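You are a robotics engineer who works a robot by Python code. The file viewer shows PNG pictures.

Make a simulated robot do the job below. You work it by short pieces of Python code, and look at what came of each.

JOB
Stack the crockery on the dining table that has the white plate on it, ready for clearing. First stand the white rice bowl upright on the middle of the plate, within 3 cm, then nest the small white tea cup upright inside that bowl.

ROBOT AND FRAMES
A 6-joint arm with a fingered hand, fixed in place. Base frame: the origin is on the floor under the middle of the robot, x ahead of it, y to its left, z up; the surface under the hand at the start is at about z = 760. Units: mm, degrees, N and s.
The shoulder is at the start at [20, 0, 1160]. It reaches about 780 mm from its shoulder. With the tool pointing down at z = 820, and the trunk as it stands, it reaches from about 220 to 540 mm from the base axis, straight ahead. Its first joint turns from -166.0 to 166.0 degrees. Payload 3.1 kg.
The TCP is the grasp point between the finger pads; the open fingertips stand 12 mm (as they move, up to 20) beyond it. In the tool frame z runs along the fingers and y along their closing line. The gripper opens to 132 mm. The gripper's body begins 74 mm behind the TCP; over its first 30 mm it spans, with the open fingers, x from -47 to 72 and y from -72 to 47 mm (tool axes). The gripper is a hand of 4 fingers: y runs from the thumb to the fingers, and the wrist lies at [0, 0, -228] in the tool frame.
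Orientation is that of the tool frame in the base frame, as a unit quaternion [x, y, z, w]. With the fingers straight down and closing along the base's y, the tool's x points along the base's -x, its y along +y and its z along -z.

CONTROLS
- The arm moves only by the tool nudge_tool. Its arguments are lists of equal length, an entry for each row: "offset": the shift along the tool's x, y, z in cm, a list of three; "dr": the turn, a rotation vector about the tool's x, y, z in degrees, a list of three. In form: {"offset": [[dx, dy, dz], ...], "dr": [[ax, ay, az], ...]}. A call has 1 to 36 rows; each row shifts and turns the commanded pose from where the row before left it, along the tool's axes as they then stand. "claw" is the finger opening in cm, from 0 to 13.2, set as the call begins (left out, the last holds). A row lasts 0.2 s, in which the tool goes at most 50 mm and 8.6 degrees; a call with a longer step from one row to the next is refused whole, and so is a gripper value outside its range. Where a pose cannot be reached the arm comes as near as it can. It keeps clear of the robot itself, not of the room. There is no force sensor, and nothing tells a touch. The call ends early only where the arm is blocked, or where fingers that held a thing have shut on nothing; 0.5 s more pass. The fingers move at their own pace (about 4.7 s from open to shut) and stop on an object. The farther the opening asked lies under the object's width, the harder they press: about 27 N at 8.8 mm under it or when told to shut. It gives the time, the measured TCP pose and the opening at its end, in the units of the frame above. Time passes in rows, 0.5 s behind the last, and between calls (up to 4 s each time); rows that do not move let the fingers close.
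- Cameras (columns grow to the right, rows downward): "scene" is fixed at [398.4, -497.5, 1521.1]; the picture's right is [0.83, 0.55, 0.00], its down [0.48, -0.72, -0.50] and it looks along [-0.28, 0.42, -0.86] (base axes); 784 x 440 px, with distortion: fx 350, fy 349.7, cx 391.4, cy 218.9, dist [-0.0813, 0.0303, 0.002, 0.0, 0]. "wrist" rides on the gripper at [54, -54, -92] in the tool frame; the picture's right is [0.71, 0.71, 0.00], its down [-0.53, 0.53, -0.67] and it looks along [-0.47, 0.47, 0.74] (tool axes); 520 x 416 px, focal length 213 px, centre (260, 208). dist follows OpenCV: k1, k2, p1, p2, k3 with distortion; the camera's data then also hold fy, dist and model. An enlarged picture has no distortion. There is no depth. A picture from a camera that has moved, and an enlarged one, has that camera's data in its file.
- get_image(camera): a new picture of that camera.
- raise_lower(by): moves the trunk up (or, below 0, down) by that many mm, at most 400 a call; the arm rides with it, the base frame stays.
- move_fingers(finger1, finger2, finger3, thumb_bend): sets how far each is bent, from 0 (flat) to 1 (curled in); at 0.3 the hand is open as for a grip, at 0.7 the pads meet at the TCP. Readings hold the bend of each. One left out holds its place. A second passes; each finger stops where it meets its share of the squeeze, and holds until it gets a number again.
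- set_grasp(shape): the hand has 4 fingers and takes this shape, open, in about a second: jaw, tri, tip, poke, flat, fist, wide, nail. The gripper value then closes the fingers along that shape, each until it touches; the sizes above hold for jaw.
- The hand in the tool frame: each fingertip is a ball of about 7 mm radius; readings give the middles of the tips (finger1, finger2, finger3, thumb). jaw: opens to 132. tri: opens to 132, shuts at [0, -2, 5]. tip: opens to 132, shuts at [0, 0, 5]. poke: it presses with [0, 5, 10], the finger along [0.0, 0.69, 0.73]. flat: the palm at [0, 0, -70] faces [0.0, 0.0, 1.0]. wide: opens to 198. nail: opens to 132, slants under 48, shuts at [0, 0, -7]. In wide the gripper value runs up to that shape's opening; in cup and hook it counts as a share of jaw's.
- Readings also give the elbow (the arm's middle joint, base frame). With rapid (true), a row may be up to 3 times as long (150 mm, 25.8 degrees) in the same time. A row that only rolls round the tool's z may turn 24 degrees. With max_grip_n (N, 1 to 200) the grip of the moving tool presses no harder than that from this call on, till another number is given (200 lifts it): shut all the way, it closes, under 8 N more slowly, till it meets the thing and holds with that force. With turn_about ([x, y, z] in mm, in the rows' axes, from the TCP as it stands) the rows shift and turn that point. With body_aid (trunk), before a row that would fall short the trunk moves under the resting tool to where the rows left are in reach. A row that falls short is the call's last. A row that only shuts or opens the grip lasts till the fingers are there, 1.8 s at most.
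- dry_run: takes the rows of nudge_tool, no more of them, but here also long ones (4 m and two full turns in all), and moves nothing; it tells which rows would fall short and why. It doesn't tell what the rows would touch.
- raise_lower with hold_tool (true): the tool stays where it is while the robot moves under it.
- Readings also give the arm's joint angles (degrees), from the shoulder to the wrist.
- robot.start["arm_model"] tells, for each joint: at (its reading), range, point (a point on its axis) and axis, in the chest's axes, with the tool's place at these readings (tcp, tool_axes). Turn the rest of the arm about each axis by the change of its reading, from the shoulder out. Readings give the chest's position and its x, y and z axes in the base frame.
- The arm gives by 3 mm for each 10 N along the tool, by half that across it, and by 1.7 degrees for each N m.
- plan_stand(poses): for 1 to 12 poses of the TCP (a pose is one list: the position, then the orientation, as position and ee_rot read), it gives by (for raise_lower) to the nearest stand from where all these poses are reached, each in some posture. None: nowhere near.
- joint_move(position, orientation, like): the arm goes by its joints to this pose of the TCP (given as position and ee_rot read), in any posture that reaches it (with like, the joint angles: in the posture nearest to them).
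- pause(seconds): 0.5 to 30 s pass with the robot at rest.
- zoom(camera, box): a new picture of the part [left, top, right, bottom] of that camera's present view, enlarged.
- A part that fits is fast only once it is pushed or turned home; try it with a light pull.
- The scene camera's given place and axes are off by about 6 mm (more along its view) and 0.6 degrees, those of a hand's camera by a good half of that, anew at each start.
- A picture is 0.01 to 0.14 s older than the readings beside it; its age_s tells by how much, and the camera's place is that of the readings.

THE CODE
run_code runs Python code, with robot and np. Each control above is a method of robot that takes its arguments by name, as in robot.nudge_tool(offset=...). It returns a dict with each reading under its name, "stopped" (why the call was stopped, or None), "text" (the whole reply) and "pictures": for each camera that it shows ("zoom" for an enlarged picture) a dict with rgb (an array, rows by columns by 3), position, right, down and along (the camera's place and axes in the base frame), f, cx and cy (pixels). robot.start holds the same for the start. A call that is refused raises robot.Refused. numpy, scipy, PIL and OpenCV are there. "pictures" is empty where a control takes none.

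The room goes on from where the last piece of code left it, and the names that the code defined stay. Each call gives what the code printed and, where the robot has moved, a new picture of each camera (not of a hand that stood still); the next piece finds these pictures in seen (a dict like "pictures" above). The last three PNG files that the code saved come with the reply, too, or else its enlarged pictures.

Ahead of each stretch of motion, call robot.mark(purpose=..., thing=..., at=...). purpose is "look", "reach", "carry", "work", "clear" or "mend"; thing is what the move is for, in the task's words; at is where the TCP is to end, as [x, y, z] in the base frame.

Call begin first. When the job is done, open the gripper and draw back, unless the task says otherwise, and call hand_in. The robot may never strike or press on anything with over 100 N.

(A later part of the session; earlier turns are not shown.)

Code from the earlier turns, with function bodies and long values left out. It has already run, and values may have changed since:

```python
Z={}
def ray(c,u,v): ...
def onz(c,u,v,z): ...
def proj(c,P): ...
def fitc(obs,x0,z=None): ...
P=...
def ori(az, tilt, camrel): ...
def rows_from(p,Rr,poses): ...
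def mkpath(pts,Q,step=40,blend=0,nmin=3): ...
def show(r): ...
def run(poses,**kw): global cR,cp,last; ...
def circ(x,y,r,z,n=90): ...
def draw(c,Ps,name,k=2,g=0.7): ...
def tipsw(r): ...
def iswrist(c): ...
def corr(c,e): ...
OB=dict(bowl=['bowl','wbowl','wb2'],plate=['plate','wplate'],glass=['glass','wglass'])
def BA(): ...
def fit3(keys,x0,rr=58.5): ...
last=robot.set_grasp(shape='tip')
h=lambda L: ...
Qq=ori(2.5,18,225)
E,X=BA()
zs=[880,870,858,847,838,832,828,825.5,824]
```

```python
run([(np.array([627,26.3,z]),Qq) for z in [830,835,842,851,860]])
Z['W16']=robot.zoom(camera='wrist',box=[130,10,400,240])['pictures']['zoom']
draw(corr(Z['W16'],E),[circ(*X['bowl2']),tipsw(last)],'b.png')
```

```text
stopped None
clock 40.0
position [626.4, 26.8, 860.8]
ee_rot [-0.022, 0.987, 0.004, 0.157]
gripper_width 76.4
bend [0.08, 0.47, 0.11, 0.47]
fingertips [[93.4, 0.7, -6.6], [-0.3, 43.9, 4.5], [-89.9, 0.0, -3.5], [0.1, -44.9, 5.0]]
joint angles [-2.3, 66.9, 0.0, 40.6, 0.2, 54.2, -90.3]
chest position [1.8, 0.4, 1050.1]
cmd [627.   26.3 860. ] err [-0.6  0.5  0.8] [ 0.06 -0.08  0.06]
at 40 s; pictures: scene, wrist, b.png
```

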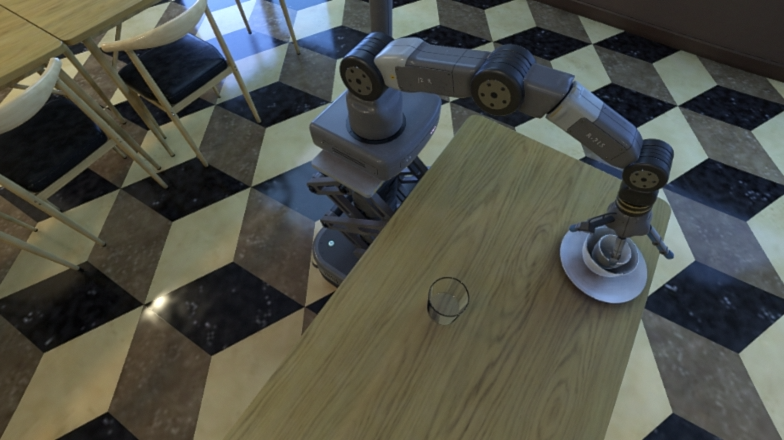

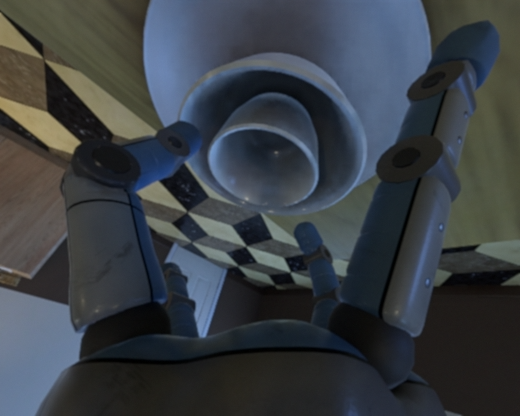

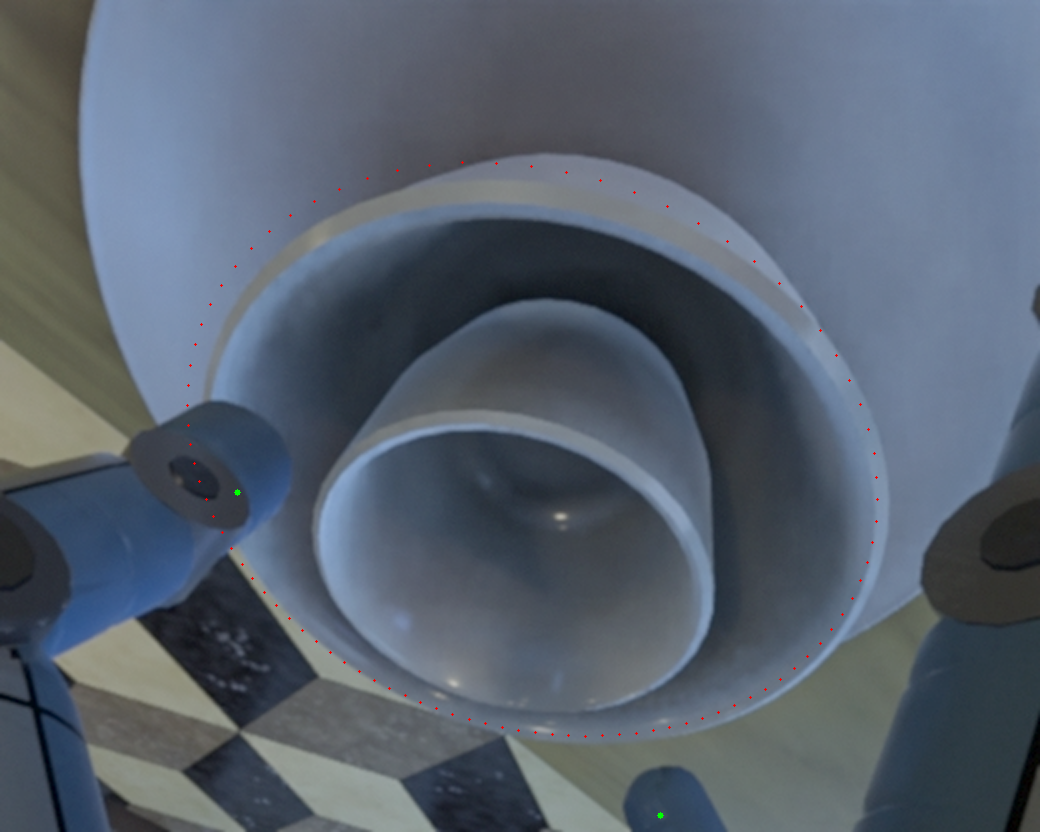

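```python
robot.mark(purpose='clear',thing='small white tea cup',at=[470,20,985])
run(mkpath([[610,26,905],[470,20,985]],Qq,step=42,blend=40),claw=13.2)
Z['fin']=robot.zoom(camera='scene',box=[550,215,660,310])['pictures']['zoom']
draw(corr(Z['fin'],E),[circ(*X['plate']),circ(630.5,28.5,58.8,825.3),circ(631,28.5,34.8,833)],'a.png')
Z['fg']=robot.zoom(camera='scene',box=[410,265,490,335])['pictures']['zoom']
draw(corr(Z['fg'],E),[circ(*X['glass'])],'b.png',k=1)
```

```text
stopped None
clock 41.9
position [470.2, 19.7, 983.4]
ee_rot [-0.022, 0.987, 0.004, 0.157]
gripper_width 131.5
bend [0.09, 0.3, 0.08, 0.3]
fingertips [[91.6, -0.6, -5.9], [-0.6, 71.8, 3.8], [-92.2, 0.0, -6.9], [0.4, -72.5, 5.1]]
joint angles [-2.4, 19.6, 0.0, 98.4, 0.2, 43.7, -90.2]
chest position [1.3, 0.4, 1050.1]
cmd [470.  20. 985.] err [ 0.2 -0.3 -1.6] [ 0.06 -0.08  0.06]
at 42 s; pictures: scene, wrist, a.png, b.png
```

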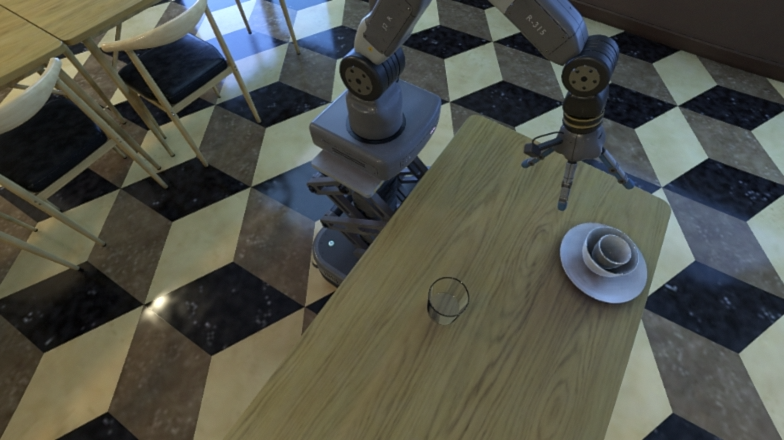

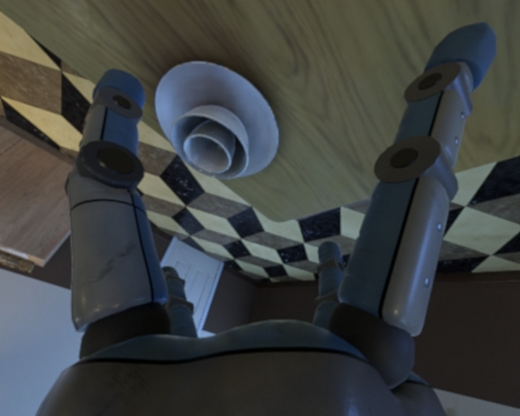

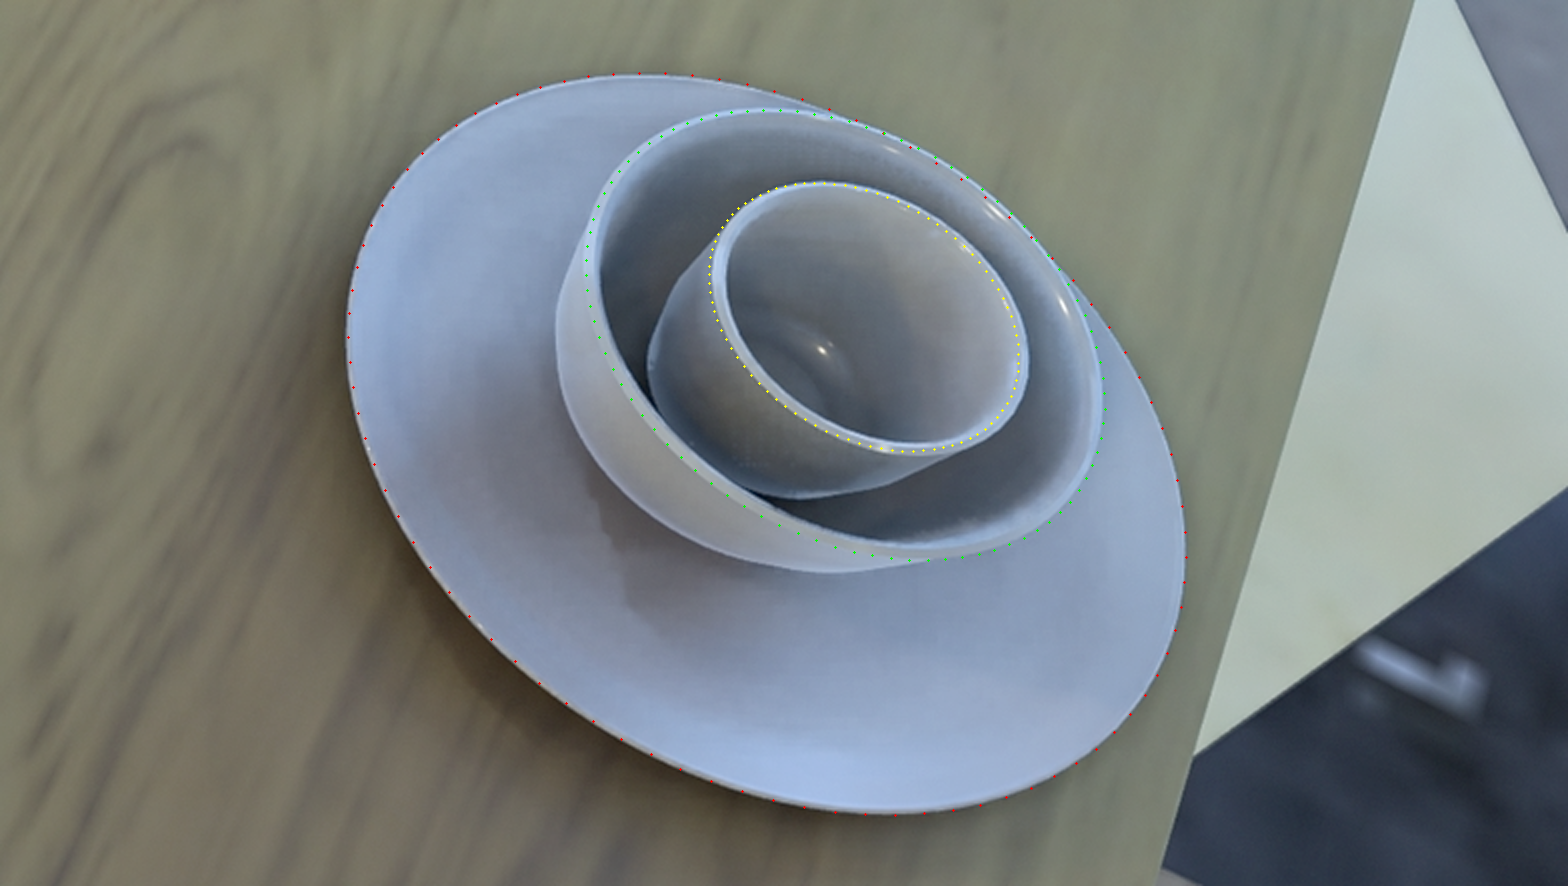

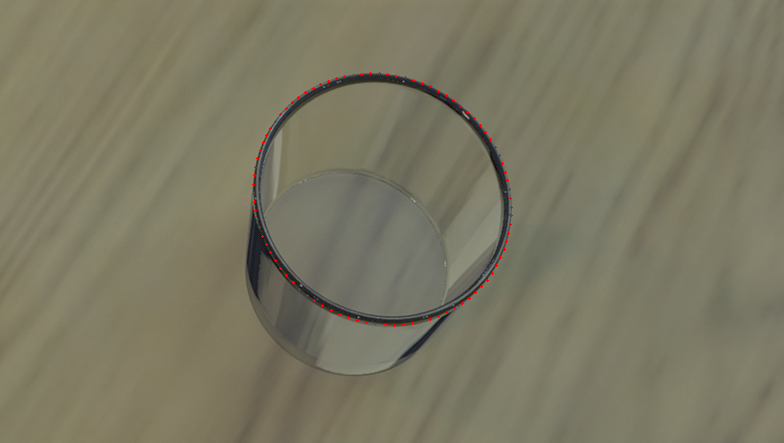

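Request:
hand_in()

```text
Handed in.
```

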